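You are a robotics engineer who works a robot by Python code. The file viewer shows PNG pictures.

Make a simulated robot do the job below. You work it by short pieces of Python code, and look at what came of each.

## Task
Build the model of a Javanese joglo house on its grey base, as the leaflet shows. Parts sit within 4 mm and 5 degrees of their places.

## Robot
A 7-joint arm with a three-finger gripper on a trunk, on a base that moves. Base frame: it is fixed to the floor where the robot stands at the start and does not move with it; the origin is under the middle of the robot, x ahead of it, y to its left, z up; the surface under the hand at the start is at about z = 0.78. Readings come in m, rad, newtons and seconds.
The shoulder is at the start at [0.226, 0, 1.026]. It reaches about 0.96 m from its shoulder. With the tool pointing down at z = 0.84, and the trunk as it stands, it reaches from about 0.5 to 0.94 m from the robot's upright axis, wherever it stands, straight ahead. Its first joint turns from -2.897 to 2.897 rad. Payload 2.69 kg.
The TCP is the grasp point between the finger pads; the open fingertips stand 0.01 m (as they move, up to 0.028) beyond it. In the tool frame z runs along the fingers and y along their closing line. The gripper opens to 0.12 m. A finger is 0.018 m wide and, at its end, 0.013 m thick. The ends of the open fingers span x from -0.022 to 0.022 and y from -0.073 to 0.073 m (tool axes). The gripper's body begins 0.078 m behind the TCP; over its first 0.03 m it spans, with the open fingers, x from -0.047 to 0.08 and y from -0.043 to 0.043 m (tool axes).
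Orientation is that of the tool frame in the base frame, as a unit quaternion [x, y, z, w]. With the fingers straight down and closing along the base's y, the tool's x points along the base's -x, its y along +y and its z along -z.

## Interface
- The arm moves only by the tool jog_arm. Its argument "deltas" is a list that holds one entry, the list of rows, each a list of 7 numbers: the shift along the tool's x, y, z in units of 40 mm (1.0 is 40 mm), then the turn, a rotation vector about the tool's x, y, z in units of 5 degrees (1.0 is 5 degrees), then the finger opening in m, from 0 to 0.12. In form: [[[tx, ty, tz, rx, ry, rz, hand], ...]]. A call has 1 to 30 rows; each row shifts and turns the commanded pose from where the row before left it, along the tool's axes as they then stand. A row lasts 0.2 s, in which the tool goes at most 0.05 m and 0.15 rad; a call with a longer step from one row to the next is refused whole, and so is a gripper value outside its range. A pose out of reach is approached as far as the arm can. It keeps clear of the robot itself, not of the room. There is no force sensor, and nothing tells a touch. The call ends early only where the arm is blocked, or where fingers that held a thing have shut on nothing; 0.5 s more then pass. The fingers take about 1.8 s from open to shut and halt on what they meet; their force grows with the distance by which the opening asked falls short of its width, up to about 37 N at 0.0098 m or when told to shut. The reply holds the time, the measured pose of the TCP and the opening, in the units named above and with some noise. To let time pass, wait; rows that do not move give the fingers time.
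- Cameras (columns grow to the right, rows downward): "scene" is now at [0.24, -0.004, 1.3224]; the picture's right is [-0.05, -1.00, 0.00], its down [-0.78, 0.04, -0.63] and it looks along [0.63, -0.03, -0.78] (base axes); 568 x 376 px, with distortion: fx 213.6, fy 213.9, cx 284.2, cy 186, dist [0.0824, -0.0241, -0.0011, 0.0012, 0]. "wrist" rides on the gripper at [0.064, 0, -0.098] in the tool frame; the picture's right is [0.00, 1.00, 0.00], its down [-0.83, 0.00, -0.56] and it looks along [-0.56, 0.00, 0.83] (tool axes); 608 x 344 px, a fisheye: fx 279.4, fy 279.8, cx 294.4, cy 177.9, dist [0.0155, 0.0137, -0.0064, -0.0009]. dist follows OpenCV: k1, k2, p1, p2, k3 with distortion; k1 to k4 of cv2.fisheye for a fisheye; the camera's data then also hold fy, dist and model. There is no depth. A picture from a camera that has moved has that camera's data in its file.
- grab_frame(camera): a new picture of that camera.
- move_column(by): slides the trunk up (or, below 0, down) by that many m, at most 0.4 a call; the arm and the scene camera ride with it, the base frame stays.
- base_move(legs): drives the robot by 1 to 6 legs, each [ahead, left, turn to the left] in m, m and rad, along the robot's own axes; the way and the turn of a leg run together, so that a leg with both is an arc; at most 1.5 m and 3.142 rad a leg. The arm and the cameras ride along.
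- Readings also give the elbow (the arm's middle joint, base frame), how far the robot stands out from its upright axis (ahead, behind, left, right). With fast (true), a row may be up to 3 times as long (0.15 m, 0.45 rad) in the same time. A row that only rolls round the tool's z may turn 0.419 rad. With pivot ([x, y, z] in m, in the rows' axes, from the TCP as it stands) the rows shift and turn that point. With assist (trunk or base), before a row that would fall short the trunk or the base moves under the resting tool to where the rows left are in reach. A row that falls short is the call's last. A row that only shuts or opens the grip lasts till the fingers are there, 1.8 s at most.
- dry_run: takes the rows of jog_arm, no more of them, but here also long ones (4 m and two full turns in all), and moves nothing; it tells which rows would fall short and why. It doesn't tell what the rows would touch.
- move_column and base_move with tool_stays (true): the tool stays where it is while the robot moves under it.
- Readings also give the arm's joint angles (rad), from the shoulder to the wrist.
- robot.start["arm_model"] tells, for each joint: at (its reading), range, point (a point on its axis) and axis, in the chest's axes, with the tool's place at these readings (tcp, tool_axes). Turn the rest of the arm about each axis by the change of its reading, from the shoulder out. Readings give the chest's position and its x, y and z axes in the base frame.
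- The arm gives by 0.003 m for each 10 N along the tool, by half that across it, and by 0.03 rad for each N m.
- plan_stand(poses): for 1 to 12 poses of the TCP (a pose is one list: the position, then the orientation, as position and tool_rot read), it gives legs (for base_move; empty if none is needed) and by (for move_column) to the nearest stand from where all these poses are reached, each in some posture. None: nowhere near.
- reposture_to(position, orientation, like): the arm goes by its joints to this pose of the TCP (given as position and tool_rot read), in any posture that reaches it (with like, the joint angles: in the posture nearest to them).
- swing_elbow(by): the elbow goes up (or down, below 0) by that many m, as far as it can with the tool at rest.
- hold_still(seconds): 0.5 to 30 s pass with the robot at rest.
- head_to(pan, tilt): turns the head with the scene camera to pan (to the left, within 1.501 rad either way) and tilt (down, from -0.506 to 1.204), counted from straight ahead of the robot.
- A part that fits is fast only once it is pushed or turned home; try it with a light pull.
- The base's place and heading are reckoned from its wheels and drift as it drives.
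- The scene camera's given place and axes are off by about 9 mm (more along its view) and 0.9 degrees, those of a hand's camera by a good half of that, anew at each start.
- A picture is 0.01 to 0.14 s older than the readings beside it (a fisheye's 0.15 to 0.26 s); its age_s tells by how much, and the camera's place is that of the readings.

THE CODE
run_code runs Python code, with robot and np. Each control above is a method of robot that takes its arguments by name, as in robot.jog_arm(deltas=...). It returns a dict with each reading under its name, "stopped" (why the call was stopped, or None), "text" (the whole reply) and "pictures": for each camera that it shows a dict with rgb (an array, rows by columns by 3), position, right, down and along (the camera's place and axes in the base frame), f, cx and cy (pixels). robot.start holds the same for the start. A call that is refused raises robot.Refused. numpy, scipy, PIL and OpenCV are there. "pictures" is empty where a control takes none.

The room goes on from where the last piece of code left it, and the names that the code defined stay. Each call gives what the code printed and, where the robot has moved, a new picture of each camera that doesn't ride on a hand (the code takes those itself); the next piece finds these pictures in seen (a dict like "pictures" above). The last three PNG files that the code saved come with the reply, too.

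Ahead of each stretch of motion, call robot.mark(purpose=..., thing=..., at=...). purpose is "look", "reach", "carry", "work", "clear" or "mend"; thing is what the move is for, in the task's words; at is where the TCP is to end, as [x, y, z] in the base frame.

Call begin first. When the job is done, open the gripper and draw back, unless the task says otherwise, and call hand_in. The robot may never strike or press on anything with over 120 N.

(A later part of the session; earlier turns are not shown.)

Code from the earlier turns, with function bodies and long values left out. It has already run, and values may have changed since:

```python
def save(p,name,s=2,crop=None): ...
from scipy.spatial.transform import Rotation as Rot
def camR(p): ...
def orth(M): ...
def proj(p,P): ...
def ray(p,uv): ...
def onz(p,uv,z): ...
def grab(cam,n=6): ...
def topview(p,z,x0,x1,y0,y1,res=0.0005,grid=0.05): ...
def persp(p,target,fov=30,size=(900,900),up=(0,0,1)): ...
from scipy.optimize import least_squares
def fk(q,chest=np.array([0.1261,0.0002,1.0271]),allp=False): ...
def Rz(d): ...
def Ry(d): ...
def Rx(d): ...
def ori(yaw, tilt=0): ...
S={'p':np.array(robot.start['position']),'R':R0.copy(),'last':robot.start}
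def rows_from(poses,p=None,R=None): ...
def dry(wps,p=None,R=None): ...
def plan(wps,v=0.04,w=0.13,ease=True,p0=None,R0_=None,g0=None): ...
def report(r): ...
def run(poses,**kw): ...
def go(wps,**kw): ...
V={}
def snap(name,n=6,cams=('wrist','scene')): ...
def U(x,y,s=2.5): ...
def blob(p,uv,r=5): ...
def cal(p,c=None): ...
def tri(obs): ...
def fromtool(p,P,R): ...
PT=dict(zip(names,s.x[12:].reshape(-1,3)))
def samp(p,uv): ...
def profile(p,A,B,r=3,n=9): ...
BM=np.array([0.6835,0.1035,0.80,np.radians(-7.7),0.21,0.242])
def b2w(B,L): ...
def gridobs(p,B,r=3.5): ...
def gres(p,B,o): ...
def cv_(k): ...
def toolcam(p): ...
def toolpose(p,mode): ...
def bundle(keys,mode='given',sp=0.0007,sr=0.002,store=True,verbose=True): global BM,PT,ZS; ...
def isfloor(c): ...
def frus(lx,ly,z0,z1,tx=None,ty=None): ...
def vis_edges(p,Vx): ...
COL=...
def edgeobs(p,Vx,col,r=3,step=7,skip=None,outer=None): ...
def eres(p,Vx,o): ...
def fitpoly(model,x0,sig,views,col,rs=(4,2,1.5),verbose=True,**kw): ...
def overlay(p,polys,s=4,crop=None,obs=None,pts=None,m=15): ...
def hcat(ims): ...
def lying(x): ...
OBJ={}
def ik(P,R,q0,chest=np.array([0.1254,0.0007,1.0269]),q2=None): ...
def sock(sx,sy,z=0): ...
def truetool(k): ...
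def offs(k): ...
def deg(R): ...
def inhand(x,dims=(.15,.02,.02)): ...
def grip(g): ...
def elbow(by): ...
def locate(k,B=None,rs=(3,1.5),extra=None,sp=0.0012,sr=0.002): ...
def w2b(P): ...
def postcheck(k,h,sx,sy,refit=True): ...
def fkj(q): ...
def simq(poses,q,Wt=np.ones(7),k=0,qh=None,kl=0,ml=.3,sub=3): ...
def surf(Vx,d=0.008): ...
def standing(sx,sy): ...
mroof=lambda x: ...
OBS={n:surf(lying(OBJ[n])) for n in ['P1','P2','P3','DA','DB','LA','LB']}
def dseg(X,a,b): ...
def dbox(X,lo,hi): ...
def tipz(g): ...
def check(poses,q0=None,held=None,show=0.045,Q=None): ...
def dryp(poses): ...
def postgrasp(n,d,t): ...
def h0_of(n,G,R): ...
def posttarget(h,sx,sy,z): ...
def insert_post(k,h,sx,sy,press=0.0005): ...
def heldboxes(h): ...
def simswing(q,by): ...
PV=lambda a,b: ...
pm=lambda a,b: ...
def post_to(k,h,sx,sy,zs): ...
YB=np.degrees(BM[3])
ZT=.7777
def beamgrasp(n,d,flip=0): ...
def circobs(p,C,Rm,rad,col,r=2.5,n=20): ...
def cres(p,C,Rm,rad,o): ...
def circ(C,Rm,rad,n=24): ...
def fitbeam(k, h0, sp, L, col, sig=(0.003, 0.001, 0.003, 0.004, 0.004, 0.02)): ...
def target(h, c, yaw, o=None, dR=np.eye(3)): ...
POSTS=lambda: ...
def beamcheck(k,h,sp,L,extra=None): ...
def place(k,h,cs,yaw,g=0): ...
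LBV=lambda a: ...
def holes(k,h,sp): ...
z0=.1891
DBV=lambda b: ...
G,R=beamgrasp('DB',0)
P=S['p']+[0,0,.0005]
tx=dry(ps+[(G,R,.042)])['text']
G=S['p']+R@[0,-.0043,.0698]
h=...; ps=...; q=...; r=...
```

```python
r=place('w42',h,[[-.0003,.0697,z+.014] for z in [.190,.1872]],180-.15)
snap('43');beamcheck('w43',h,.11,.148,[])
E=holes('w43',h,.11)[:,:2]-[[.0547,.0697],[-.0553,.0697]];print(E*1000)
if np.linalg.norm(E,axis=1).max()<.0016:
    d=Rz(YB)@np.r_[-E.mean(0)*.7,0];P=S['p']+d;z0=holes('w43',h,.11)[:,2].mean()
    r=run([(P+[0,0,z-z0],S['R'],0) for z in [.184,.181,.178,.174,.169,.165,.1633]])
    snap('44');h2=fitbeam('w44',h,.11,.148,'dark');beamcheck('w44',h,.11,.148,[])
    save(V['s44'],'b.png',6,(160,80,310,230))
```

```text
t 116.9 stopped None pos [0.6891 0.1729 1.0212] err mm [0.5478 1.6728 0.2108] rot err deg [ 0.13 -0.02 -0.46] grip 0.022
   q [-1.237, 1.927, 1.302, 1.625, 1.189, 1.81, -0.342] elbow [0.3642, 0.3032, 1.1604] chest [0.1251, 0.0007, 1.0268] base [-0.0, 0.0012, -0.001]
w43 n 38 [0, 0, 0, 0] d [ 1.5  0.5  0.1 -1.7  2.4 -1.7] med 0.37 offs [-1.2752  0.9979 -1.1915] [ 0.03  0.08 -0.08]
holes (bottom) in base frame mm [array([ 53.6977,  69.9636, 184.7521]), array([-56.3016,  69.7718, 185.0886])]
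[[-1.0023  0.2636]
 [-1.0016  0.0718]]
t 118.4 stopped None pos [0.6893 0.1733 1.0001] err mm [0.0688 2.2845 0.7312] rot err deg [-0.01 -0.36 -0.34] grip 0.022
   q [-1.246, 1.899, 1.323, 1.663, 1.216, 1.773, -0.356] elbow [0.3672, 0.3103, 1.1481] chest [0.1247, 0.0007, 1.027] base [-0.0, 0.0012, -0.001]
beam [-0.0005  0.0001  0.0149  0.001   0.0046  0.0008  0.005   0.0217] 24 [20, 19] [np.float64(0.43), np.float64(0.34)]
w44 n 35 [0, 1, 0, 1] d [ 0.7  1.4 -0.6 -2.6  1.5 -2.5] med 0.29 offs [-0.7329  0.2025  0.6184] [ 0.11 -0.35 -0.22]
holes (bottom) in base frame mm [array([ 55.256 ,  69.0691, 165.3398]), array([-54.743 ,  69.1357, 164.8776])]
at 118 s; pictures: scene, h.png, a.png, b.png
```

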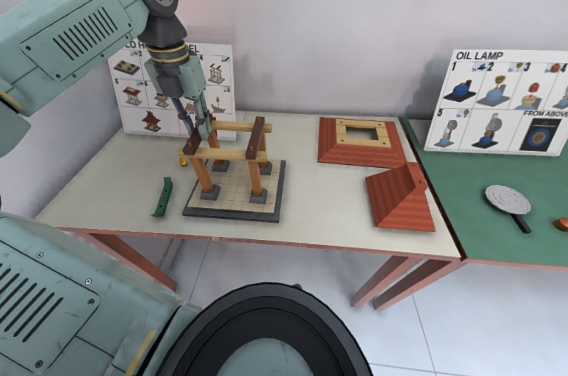

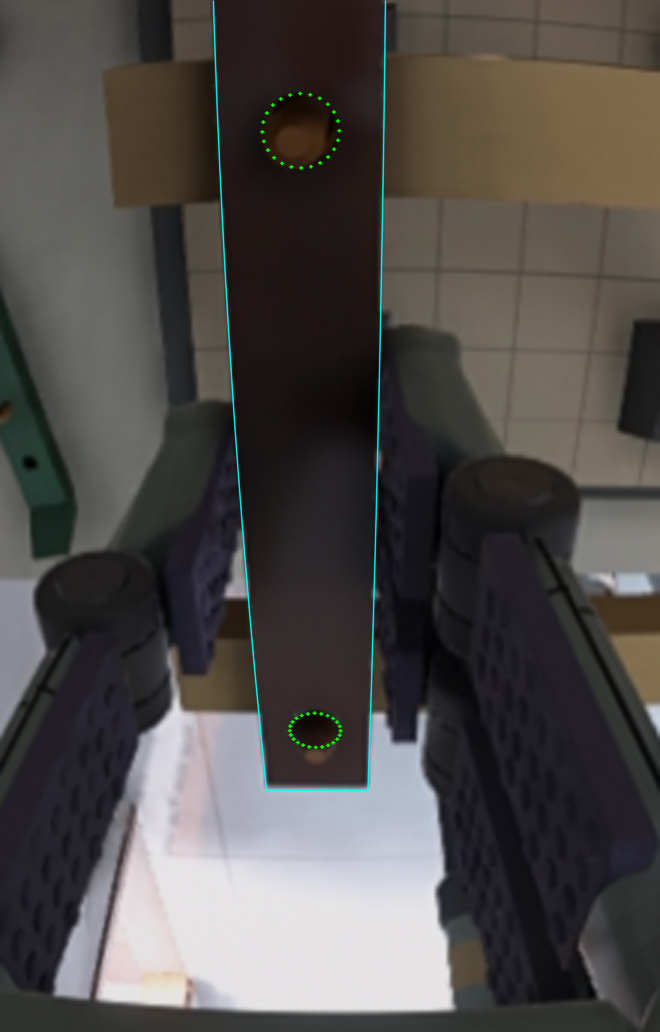

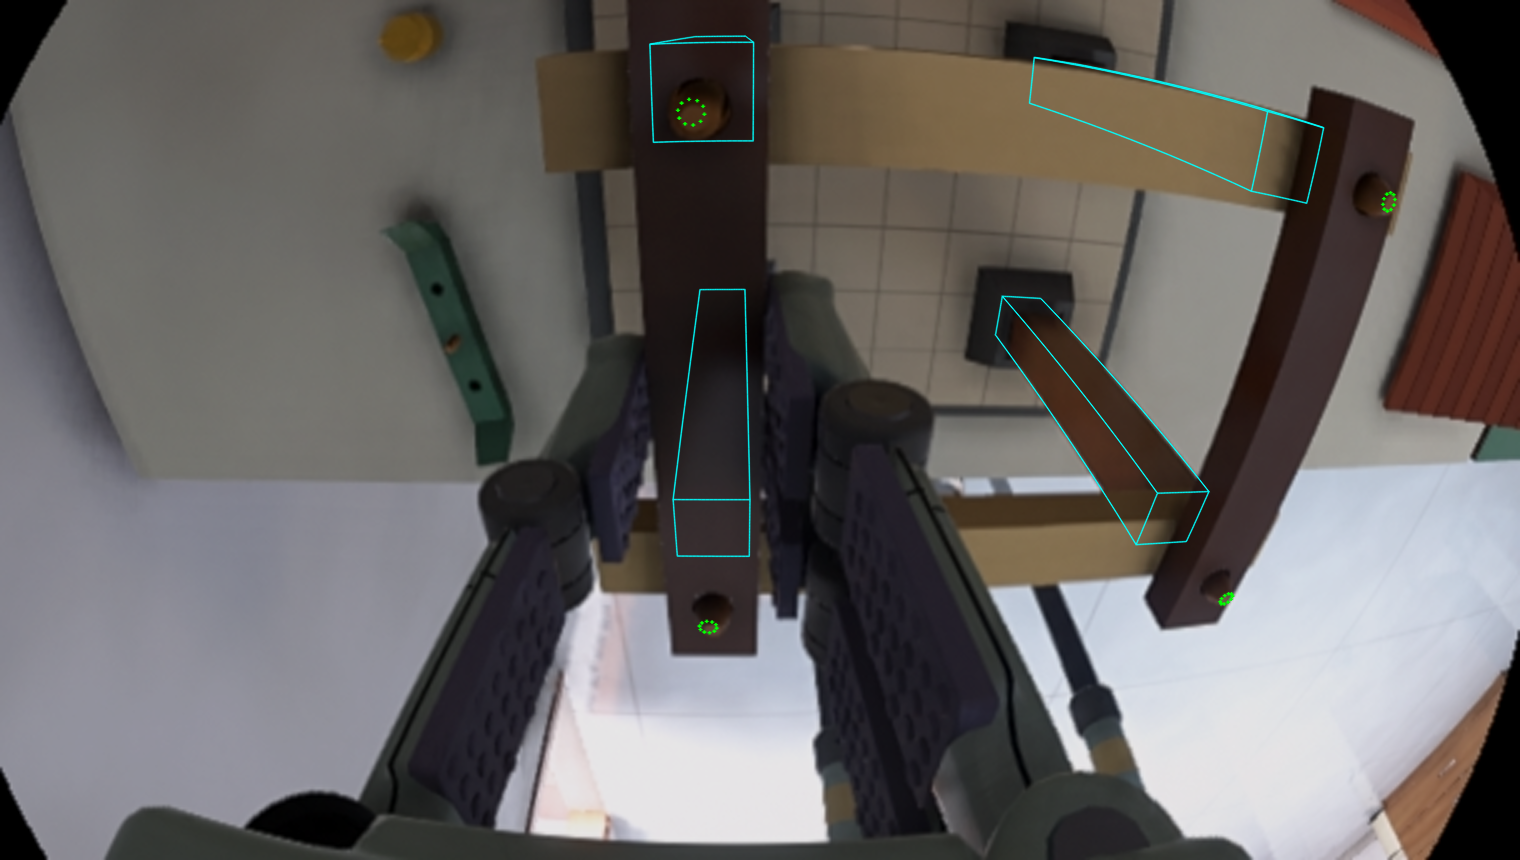

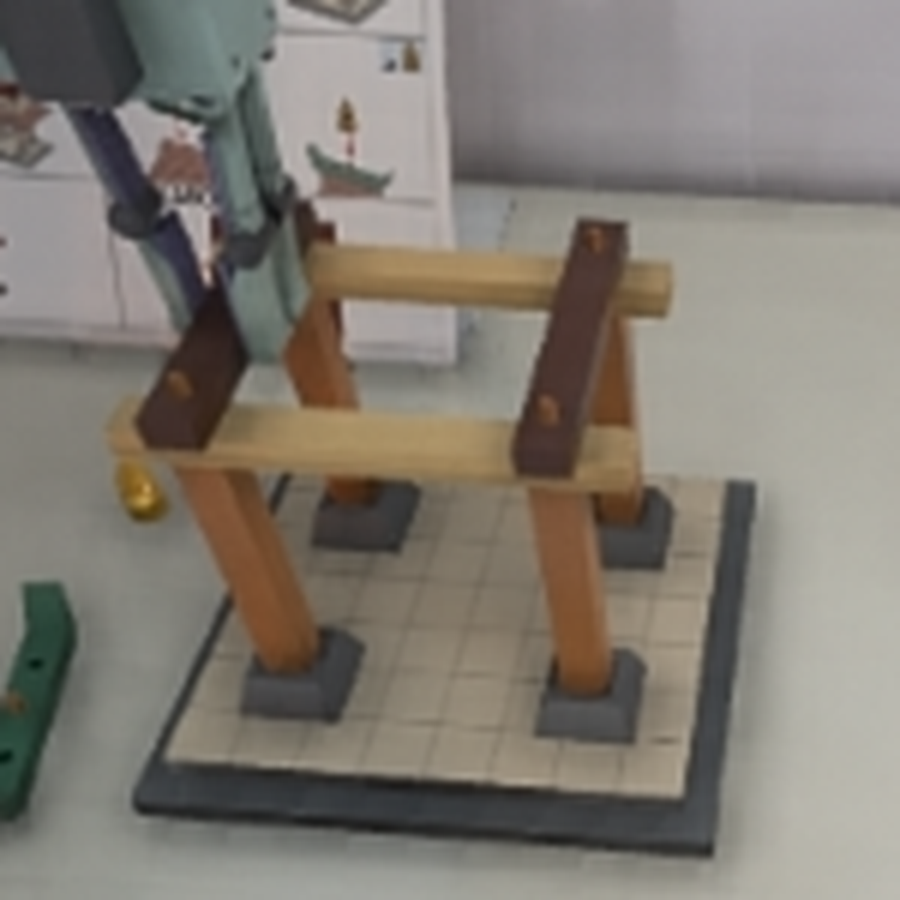

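```python
OBS['beamL']=surf(DBV(1))
RC=np.mean([PT[n] for n in PT if n[0]=='R'],0);dv=PT['RNL']+PT['RFL']-PT['RNR']-PT['RFR'];RY=np.degrees(np.arctan2(dv[1],dv[0]))-90;print(RC,RY)
w2r=lambda P:(np.asarray(P)-RC)@Rz(RY)
for n in ['RNL','RNR','RFL','RFR']: print(n,w2r(PT[n]))
p=cv_('w19')
for nm,u in dict(fFL=(1128,21),fNL=(1060,470),fNR=(1391,449),wFL=(1210,151),wNL=(1166,381),wNR=(1371,379),wFR=(1425,193)).items(): print(nm,w2r(onz(p,U(*u),RC[2])))
OBJ['LR']=fitpoly(mroof,[*RC[:2],ZT+.002,np.radians(RY),.276,.304,.15,.18,.037],[.001,.001,.003,.01,.02,.02,.01,.01,.0003],[cv_(k) for k in ['w0','w1','s3','w19','w17','w13']],'red')
win=frus(.076,.106,-.008,0)@Rz(RY).T+RC
save(overlay(p,[win],5,crop=(400,0,608,215)),'a.png',1)
save(V['w8'],'b.png',8,(70,90,260,200))
save(V['w21'],'c.png',4,(360,0,608,300))
```

```text
[ 0.8841 -0.3289  0.8169] -10.02352606481206
RNL [-0.0551  0.0703  0.    ]
RNR [-0.0552 -0.0702  0.    ]
RFL [0.0551 0.0701 0.    ]
RFR [ 0.0552 -0.0703  0.    ]
fFL [0.0748 0.0896 0.    ]
fNL [-0.0749  0.0892  0.    ]
fNR [-0.0761 -0.0933  0.    ]
wFL [0.0402 0.056  0.    ]
wNL [-0.0395  0.0544  0.    ]
wNR [-0.0396 -0.0564  0.    ]
wFR [ 0.0397 -0.0552  0.    ]
fit [ 0.8844 -0.3293  0.7804 -0.1779  0.2759  0.3041  0.1495  0.1711  0.037 ] sd [0.0001 0.0001 0.0001 0.0006 0.0002 0.0002 0.002  0.0028 0.0003] [(70, 0.1), (48, 0.06), (25, 0.3), (55, 0.15), (41, 0.38), (36, 0.13)]
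at 118 s; pictures: a.png, b.png, c.png
```

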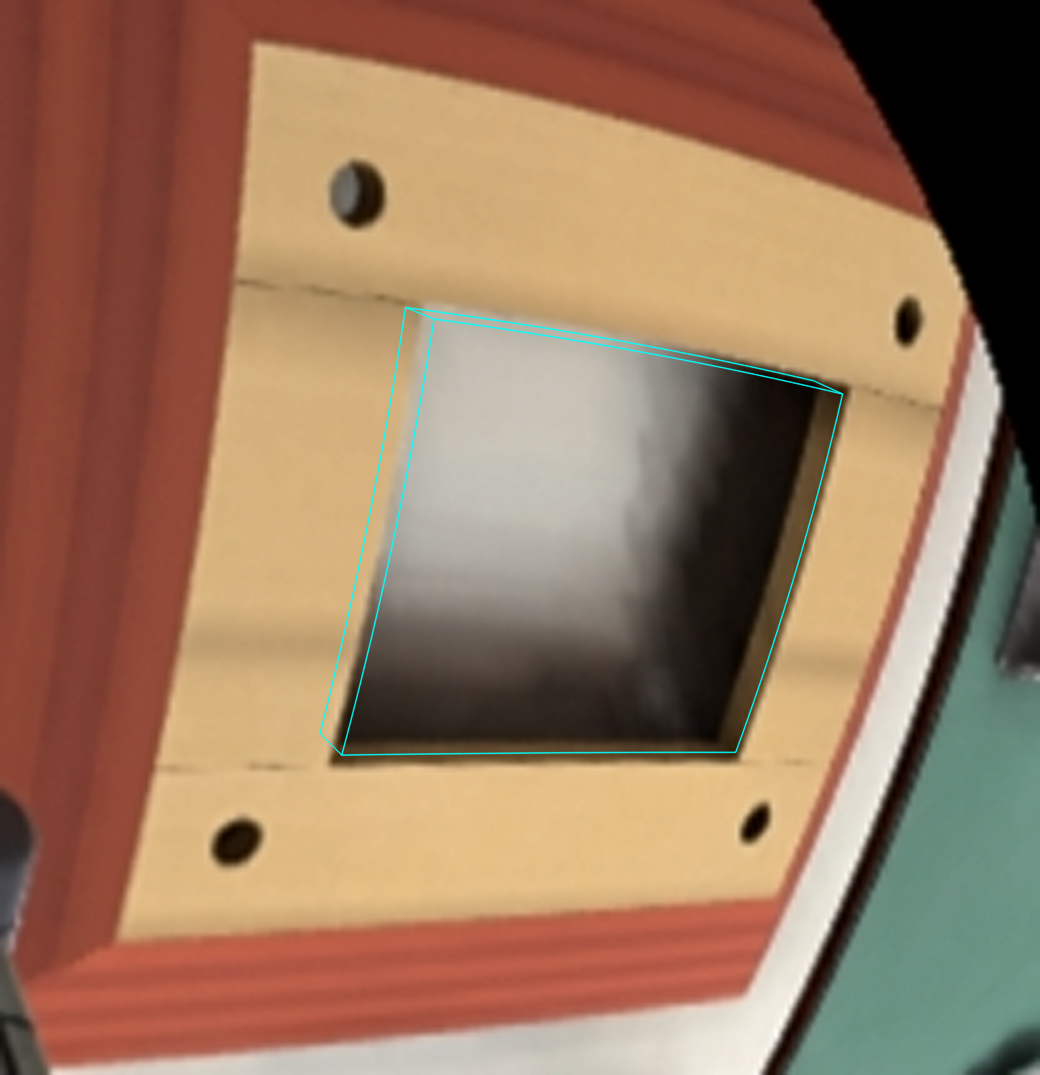

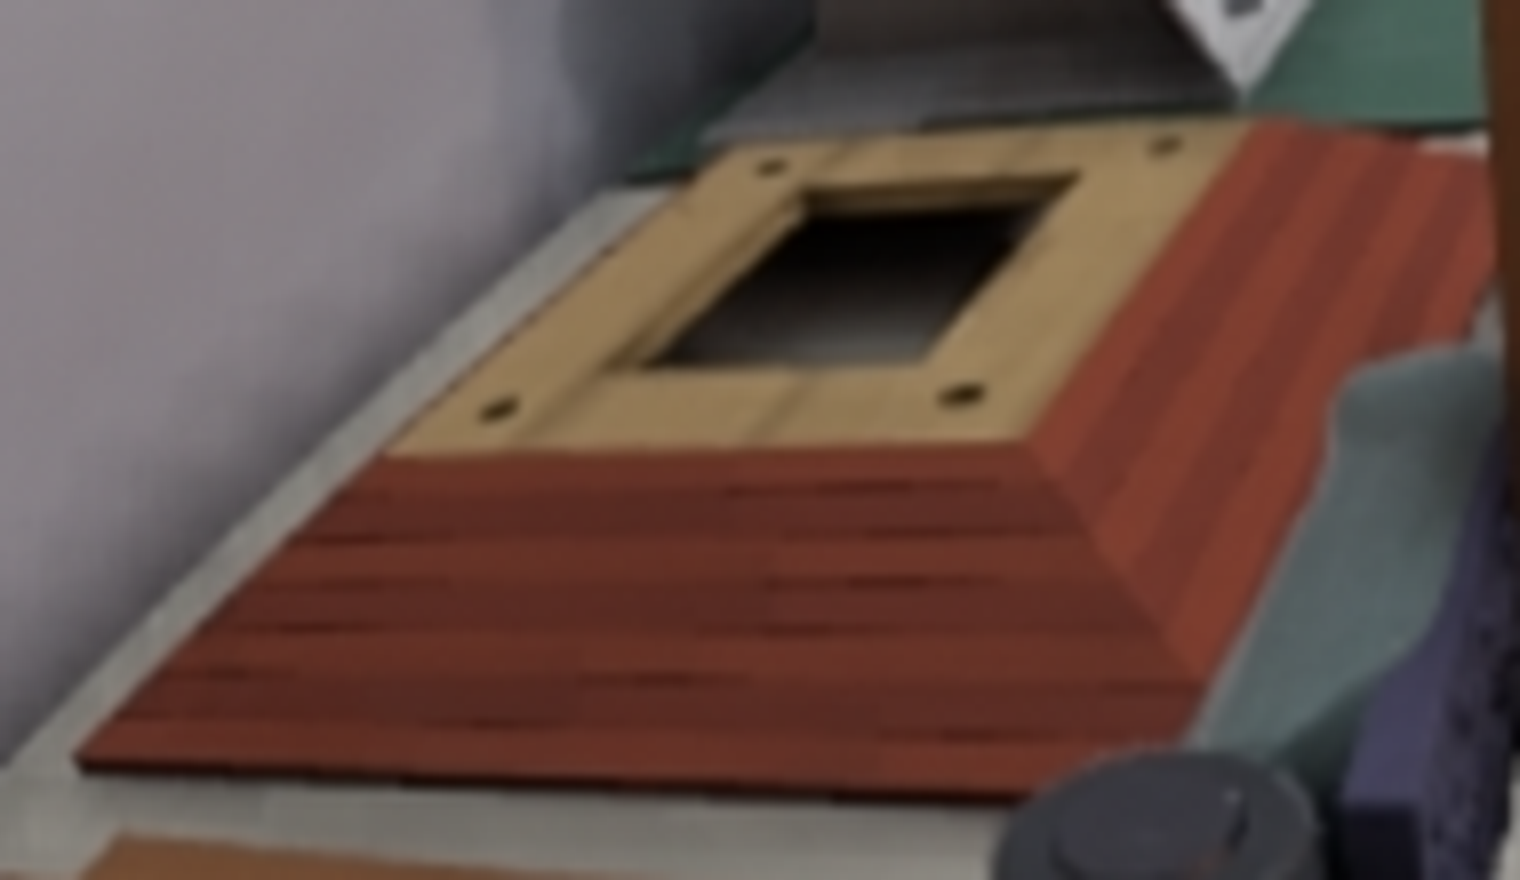

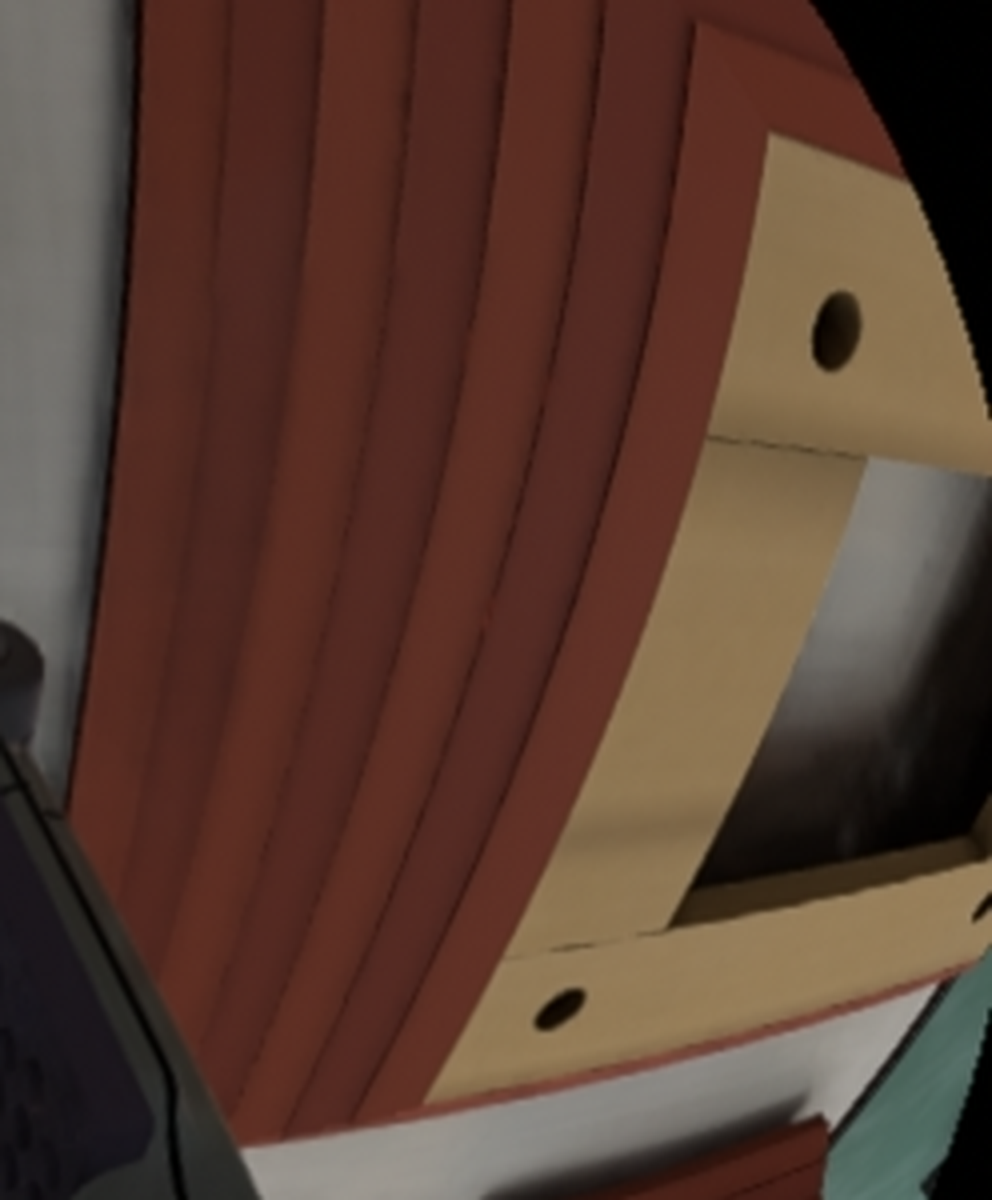

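```python
q=toolcam(V['w44'])
for u in [(640,336),(597,342),(589,352),(586,375),(570,405),(553,435),(538,462),(480,495)]:
    v=ray(q,U(*u));print('thumb',q['position']+v*(.008-q['position'][0])/v[0])
for u in [(770,274),(825,277),(833,290),(835,312),(850,345),(868,378),(933,410)]:
    v=ray(q,U(*u));print('fing',q['position']+v*(.021-q['position'][0])/v[0])
save(hcat([persp(cv_('s0'),[.585,-.238,1.11],28,(700,600)),persp(cv_('s1'),[.6,0,1.04],25,(700,600))]),'a.png',1)
save(V['w8'],'b.png',7,(180,90,390,250))
for t in [7,10]:
    R=ori(RY+180,t);G=RC+[0,0,-.012]-R[:,2]*.02
    P=S['p']+[0,0,.001]
    ps=plan([(P+[0,0,.045],S['R'],.04),((.76,-.08,1.05),ori(171,4),.05),(G+[-.01,0.005,.08],R,.06),(G,R,.06)],p0=P,g0=.038);q=check(ps);dryp(ps)
```

```text
thumb [ 0.008  -0.0137  0.0294]
thumb [ 0.008  -0.0221  0.0269]
thumb [ 0.008  -0.0229  0.0223]
thumb [ 0.008  -0.0217  0.0128]
thumb [ 0.008  -0.0225  0.002 ]
thumb [ 0.008  -0.0234 -0.0073]
thumb [ 0.008  -0.0241 -0.0148]
thumb [ 0.008  -0.0309 -0.0231]
fing [0.021  0.0123 0.0296]
fing [0.021  0.0228 0.0283]
fing [0.021  0.0235 0.0214]
fing [0.021  0.0225 0.0109]
fing [ 0.021   0.0232 -0.0021]
fing [ 0.021   0.0243 -0.0128]
fing [ 0.021   0.0317 -0.0214]
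20 rows; qend [ 0.17  1.68  1.75  0.62  1.43  1.45 -0.61] margin [1.63 0.12 0.81 0.59 1.43 0.17 2.25] elbow [ 0.573 -0.094  1.058]
    {'LR-fing': (0.0, 18), 'table-fing': (0.021, 19), 'FR-fing': (0.032, 6), 'FL-fing': (0.033, 0), 'NL-fing': (0.034, 0), 'beamF-fing': (0.035, 0), 'beamN-fing': (0.036, 0), 'beamR-fing': (0.039, 5), 'beamL-fing': (0.015, 0)}
every row is in reach
20 rows; qend [ 0.11  1.69  1.76  0.76  1.46  1.39 -0.69] margin [1.63 0.12 0.81 0.73 1.4  0.17 2.24] elbow [ 0.578 -0.072  1.064]
    {'LR-fing': (0.0, 18), 'table-fing': (0.02, 19), 'FR-fing': (0.032, 6), 'FL-fing': (0.033, 0), 'NL-fing': (0.034, 0), 'beamF-fing': (0.035, 0), 'beamN-elbow': (0.043, 19), 'beamN-fing': (0.036, 0), 'beamR-fing': (0.039, 5), 'beamL-fing': (0.015, 0)}
every row is in reach
at 118 s; pictures: scene, a.png, b.png
```

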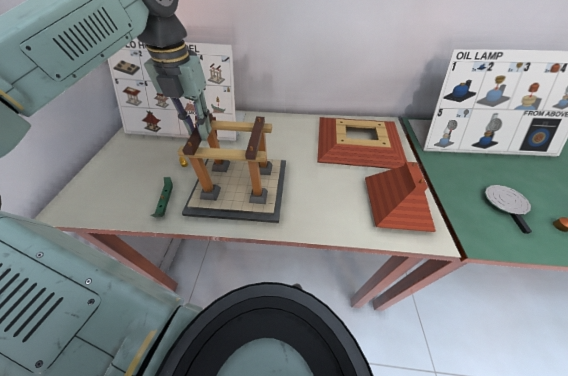

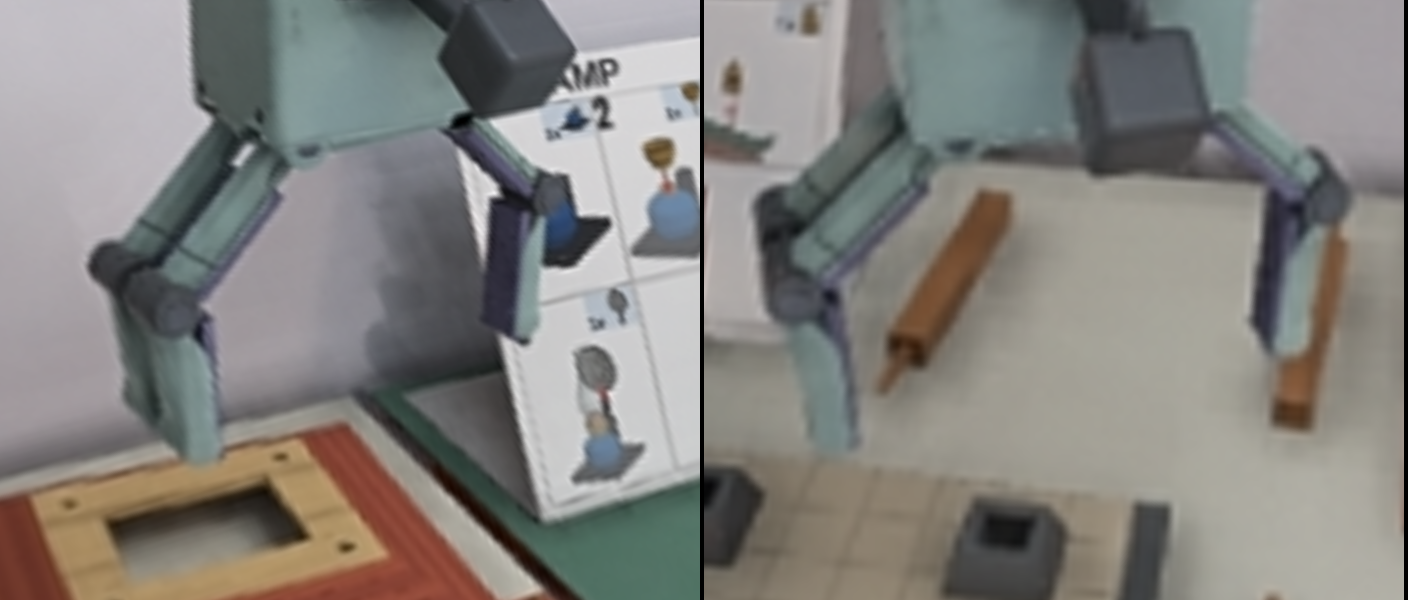

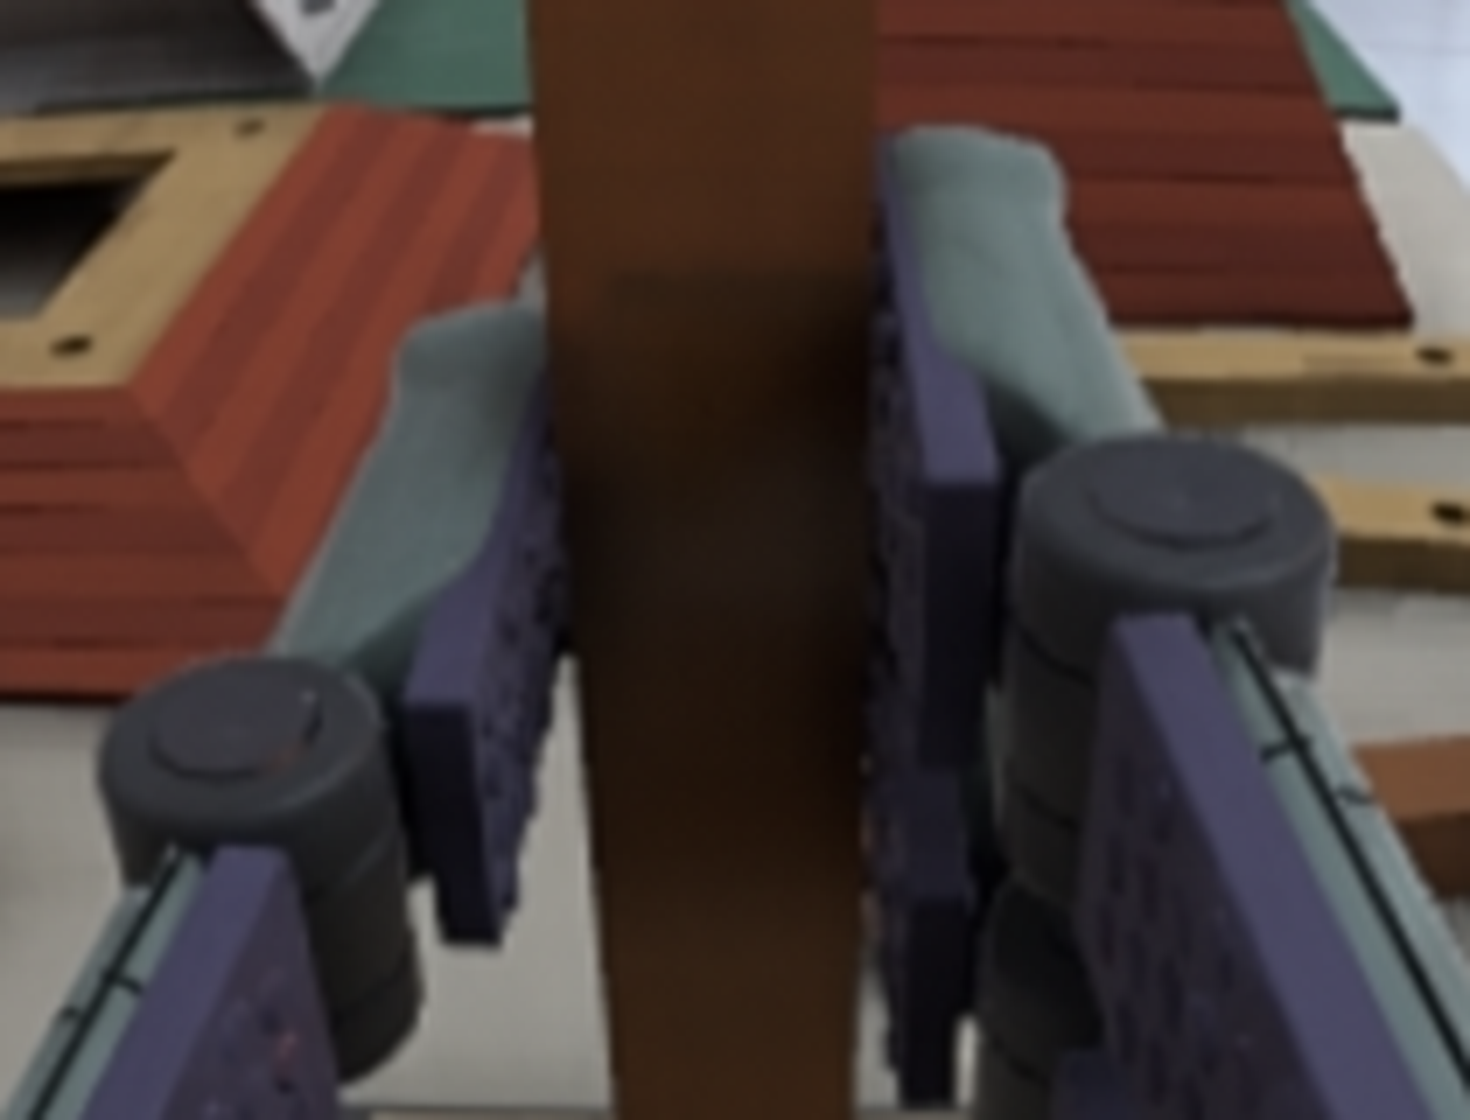

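```python
R=ori(RY+180,8);G=RC+[0,0,-.002]-np.array([-.001,0,-.002])
ps=plan([(P+[0,0,.045],S['R'],.04),((.76,-.08,1.05),ori(171,4),.05),(G+[-.006,0.003,.075],R,.064)],p0=P,g0=.038);q=check(ps)
tx=dry(ps+[(G,R,.064)])['text'];print(tx)
if tx=='every row is in reach':
    robot.mark(purpose='clear',thing='dark beam on the left pins',at=list(P))
    r=run([(P,S['R'],.038)])
    robot.mark(purpose='reach',thing='lower roof',at=list(G))
    r=run(ps);snap('45')
def segobs(p,A,B,inner,col,r,step=14):
    # edge A-B with colour col on the side of point offset 'inner'
    out=[];n=max(2,int(min(np.linalg.norm(proj(p,A)-proj(p,B)),400)/step));ts=np.linspace(.03,.97,n+1)
    for t0,t1 in zip(ts[:-1],ts[1:]):
        pr=profile(p,A+(B-A)*t0,A+(B-A)*t1,r+2,9)
        if pr is None: continue
        c,nr,ds,v=pr;M=A+(B-A)*(t0+t1)/2
        if nr@(proj(p,M+inner)-c)>0: nr=-nr;v=v[::-1]
        g=np.linalg.norm(v[20:-12]-v[12:-20],axis=1);best=None
        for i in range(1,len(g)-1):
            if g[i]>=g[i-1] and g[i]>g[i+1] and g[i]>6 and COL[col](v[i+2]) and (best is None or g[i]>g[best]): best=i
        if best is None: continue
        i=best; ci,co=v[i+3],v[i+29]; f=np.clip((v[i+3:i+30]-co)@(ci-co)/((ci-co)@(ci-co)),0,1)
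        out.append([0,1,(t0+t1)/2,*(c+(ds[i+3]+(f.sum()-.5)*.125)*nr),*nr])
    return np.array(out).reshape(-1,7)
def fitroof(k,h0,sig=(.003,.003,.003,.01,.01,.02),rs=(6,3,1.5,1.5)):
    p=toolcam(V[k]);x=np.r_[h0,.0047,.08,.11,.15,.18];x0=x.copy();sg=np.r_[sig,.0003,.0003,.0003,.001,.001]
    Rm=lambda x:Rot.from_rotvec(x[3:6]).as_matrix();sq=np.array([(-.5,-.5),(.5,-.5),(.5,.5),(-.5,.5)])
    def segs(x):
        o=[]
        for d,s in [(x[7:9],1),(x[9:11],-1)]:
            c=np.c_[sq*d,np.zeros(4)]@Rm(x).T
            o+=[(np.array([c[i],c[(i+1)%4]])+x[:3],s*.02*(c[i]+c[(i+1)%4])) for i in range(4)]
        return o
    hc=lambda x:np.c_[sq*[.11,.14],np.zeros(4)]@Rm(x).T+x[:3]
    for r in rs:
        O=[segobs(p,*ab,inn,'light',r) for ab,inn in segs(x)];C=[circobs(p,c,Rm(x),x[6],'light',min(r,3)) for c in hc(x)];C=[c if len(c)>8 else c[:0] for c in C]
        f=lambda x:np.r_[np.concatenate([eres(p,ab,o)/.35 for (ab,_),o in zip(segs(x),O)]),np.concatenate([cres(p,c,Rm(x),x[6],o)/.35 for c,o in zip(hc(x),C)]),np.tile((x-x0)/sg/3,9)]
        s=least_squares(f,x,x_scale=.001,loss='soft_l1',f_scale=1.5);x=s.x
    print('roof',x,[len(o) for o in O],[len(c) for c in C],(np.median(abs(s.fun[:-99]))*.35).round(2))
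    pts=np.vstack([circ(c,Rm(x),x[6]) for c in hc(x)]+[ab[0]+(ab[1]-ab[0])*np.linspace(0,1,30)[:,None] for ab,_ in segs(x)])
    save(overlay(p,[],2.5,crop=(0,0,608,344),pts=pts),'h.png',1)
    return x[:6]
Pt,Rt=truetool('w45');h0=np.r_[Rt.T@(RC-Pt),Rot.from_matrix(Rt.T@ori(RY+180)).as_rotvec()];print(h0,offs('w45')[0])
h=fitroof('w45',h0)
```

```text
18 rows; qend [ 0.16  1.77  1.72  0.64  1.41  1.52 -0.62] margin [1.63 0.12 0.84 0.61 1.45 0.17 2.24] elbow [ 0.57  -0.089  1.092]
    {'FR-fing': (0.032, 6), 'FL-fing': (0.033, 0), 'NL-fing': (0.034, 0), 'beamF-fing': (0.035, 0), 'beamN-fing': (0.036, 0), 'beamR-fing': (0.039, 5), 'beamL-fing': (0.015, 0)}
every row is in reach
t 119.2 stopped None pos [0.6901 0.1718 0.9993] err mm [ 0.8688  0.7845 -1.0688] rot err deg [ 0.14  0.09 -0.34] grip 0.038
   q [-1.243, 1.899, 1.328, 1.66, 1.213, 1.778, -0.354] elbow [0.3665, 0.3064, 1.1514] chest [0.1251, 0.0007, 1.0267] base [-0.0, 0.0012, -0.001]
t 123.5 stopped None pos [ 0.8772 -0.3217  0.8897] err mm [-1.9126  4.2011 -2.2451] rot err deg [ 0.38  0.14 -0.18] grip 0.0649
   q [0.14, 1.759, 1.696, 0.665, 1.44, 1.532, -0.62] elbow [0.5717, -0.0864, 1.0914] chest [0.1251, 0.0007, 1.0268] base [-0.0, 0.0012, -0.001]
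[-0.003   0.0065  0.0719 -0.0049 -0.1385 -0.0039] [-0.0008  0.0043 -0.0033]
roof [-0.0033  0.0041  0.0711 -0.0046 -0.1356 -0.      0.0049  0.0801  0.1102  0.1497  0.1795] [5, 12, 4, 9, 11, 19, 10, 11] [0, 20, 20, 0] 0.05
at 123 s; pictures: scene, h.png
```

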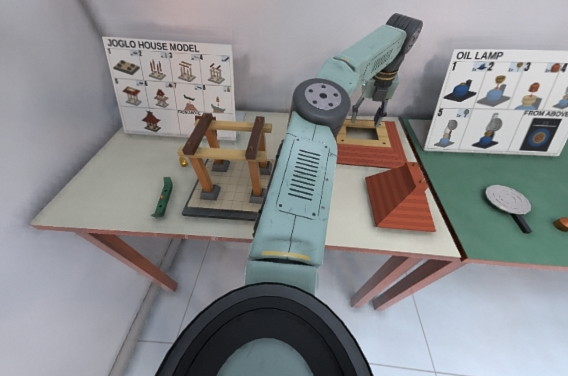

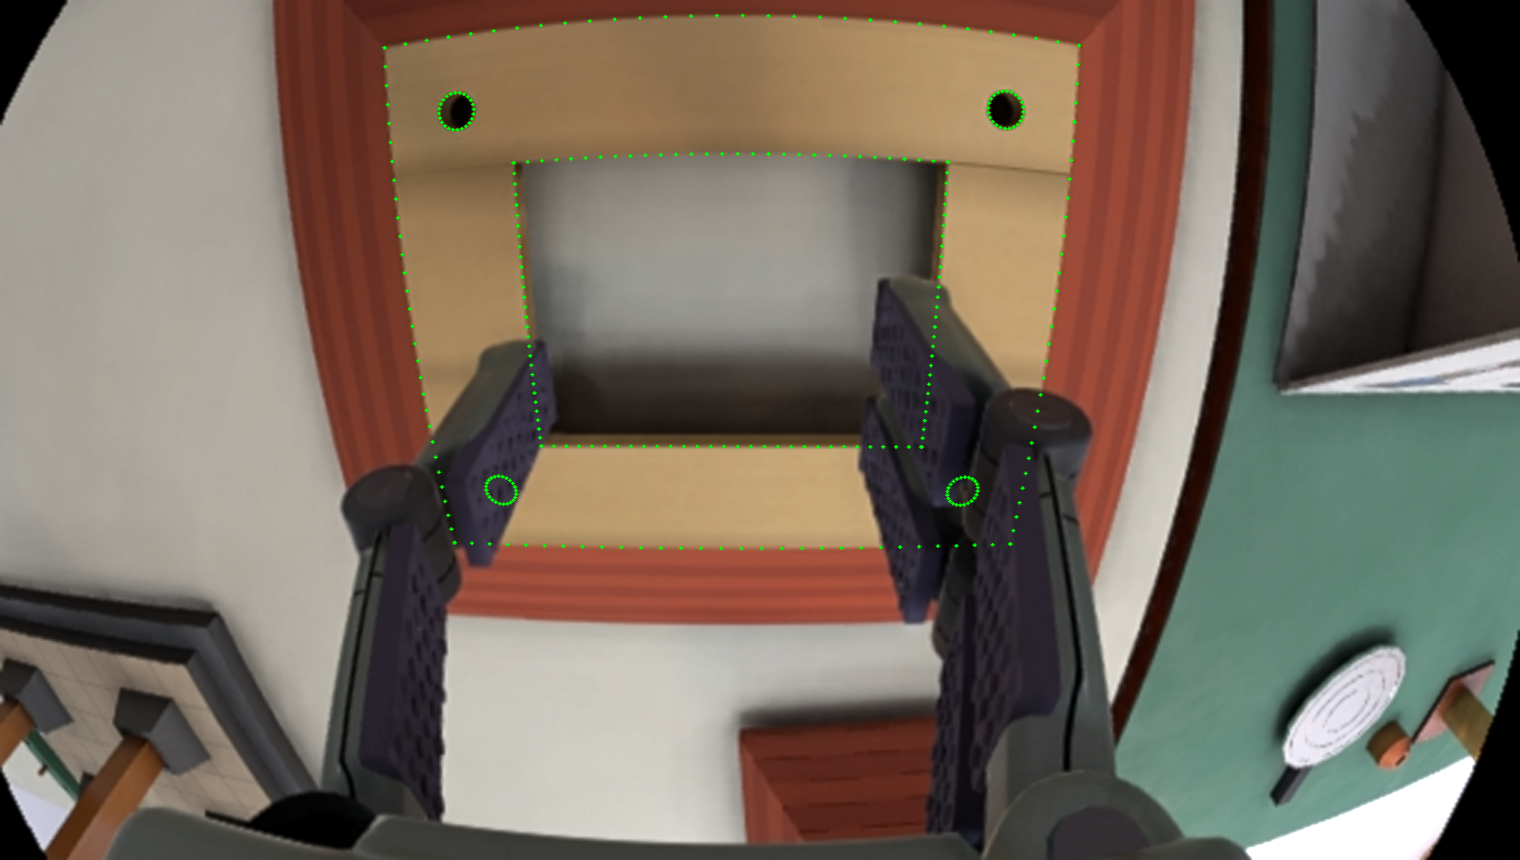

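```python
del OBS['LR']
G=S['p']+R@h[:3]+[0,0,-.002]
ps=plan([(G+[0,0,.035],R,.068),(G,R,.07,.02)]);check(ps)
r=run(ps+[(G,R,.078),(G,R,.10),(G,R,.10)])
snap('46',cams=('wrist',));h=fitroof('w46',np.r_[0,0,-.002,h[3:]])
```

```text
4 rows; qend [ 0.17  1.66  1.73  0.62  1.47  1.44 -0.62] margin [2.68 0.44 0.84 0.57 1.39 0.5  2.38] elbow [ 0.574 -0.095  1.053]
    {'table-fing': (0.017, 3)}
t 125.7 stopped None pos [ 0.8835 -0.3311  0.8189] err mm [-1.3905 -0.008  -0.2083] rot err deg [ 0.24 -0.31 -0.31] grip 0.0992
   q [0.162, 1.662, 1.73, 0.648, 1.477, 1.435, -0.628] elbow [0.5763, -0.0909, 1.0565] chest [0.1251, 0.0007, 1.0268] base [-0.0, 0.0012, -0.001]
roof [-0.0012  0.005  -0.0002 -0.0063 -0.1406 -0.0125  0.0047  0.0801  0.1097  0.1496  0.1798] [3, 19, 0, 14, 3, 16, 9, 18] [19, 12, 14, 0] 0.14
at 126 s; pictures: scene, h.png
```

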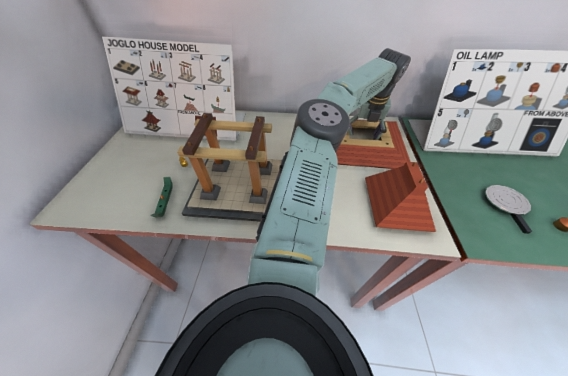

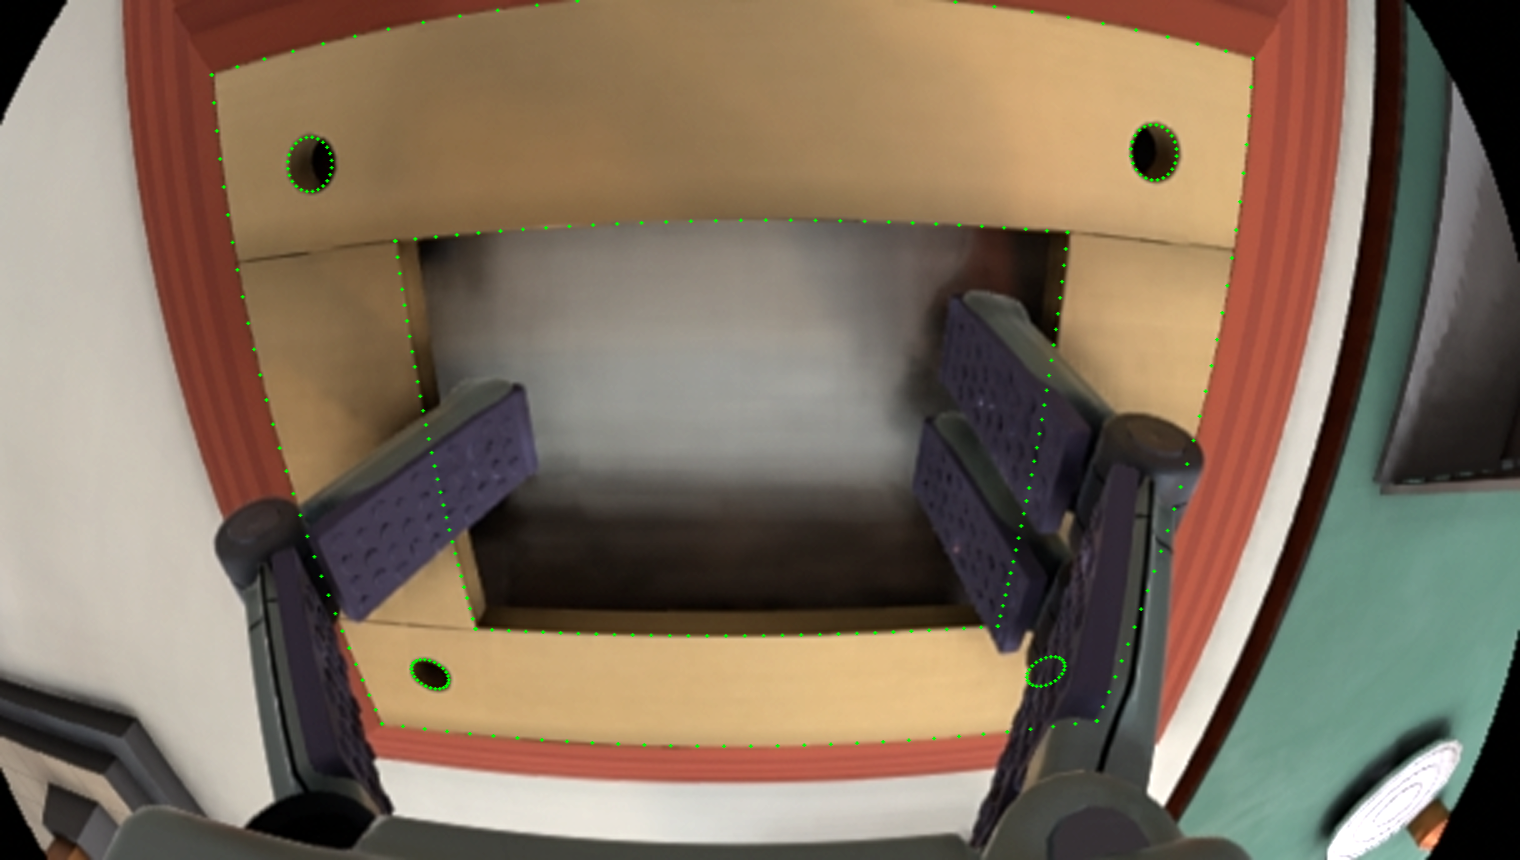

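```python
q=toolcam(V['w46'])
def onx(u,x): v=ray(q,U(*u));return q['position']+v*(x-q['position'][0])/v[0]
for g,a,b,c,d in [(.022,(530,483),(875,403),(645,337),(770,274)),(.0649,(388,490),(1035,412),(545,343),(880,282)),(.12,(200,555),(1255,485),(388,384),(1048,318)),(.0992,(255,528),(1148,440),(523,386),(953,297))]:
    print(g,g/2,'knuckles',onx(a,.0095),onx(b,.0225),'tips',onx(c,.009),onx(d,.022))
save(V['w46'],'a.png',7,(70,130,240,270));save(V['w46'],'b.png',7,(340,100,510,280))
p=cv_('w21')
save(np.clip(V['w21']['rgb']*1.8,0,255).astype(np.uint8),'c.png',14,(365,60,425,130))
p=cv_('w8')
for u in [(76,755),(78,772),(600,780),(600,792)]:
    v=ray(p,np.array(u)/8+[70,90]-.5);o=w2r(p['position']);d=v@Rz(RY);print(o+d*(.152-o[1])/d[1])
```

```text
0.022 0.011 knuckles [ 0.0095 -0.0233 -0.0221] [ 0.0225  0.0235 -0.0223] tips [ 0.009  -0.0123  0.0267] [0.022  0.0121 0.0268]
0.0649 0.03245 knuckles [ 0.0095 -0.0451 -0.0242] [ 0.0225  0.0451 -0.0242] tips [ 0.009  -0.0323  0.0248] [0.022  0.0326 0.0236]
0.12 0.06 knuckles [ 0.0095 -0.0709 -0.0406] [ 0.0225  0.0713 -0.0411] tips [ 0.009  -0.0603  0.0092] [0.022  0.061  0.0092]
0.0992 0.0496 knuckles [ 0.0095 -0.0642 -0.0341] [ 0.0225  0.0595 -0.0308] tips [ 0.009  -0.0321  0.0072] [0.022  0.0451 0.0171]
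[ 0.129   0.152  -0.0319]
[ 0.1308  0.152  -0.0362]
[-0.0055  0.152  -0.0336]
[-0.0046  0.152  -0.0362]
at 126 s; pictures: a.png, b.png, c.png
```

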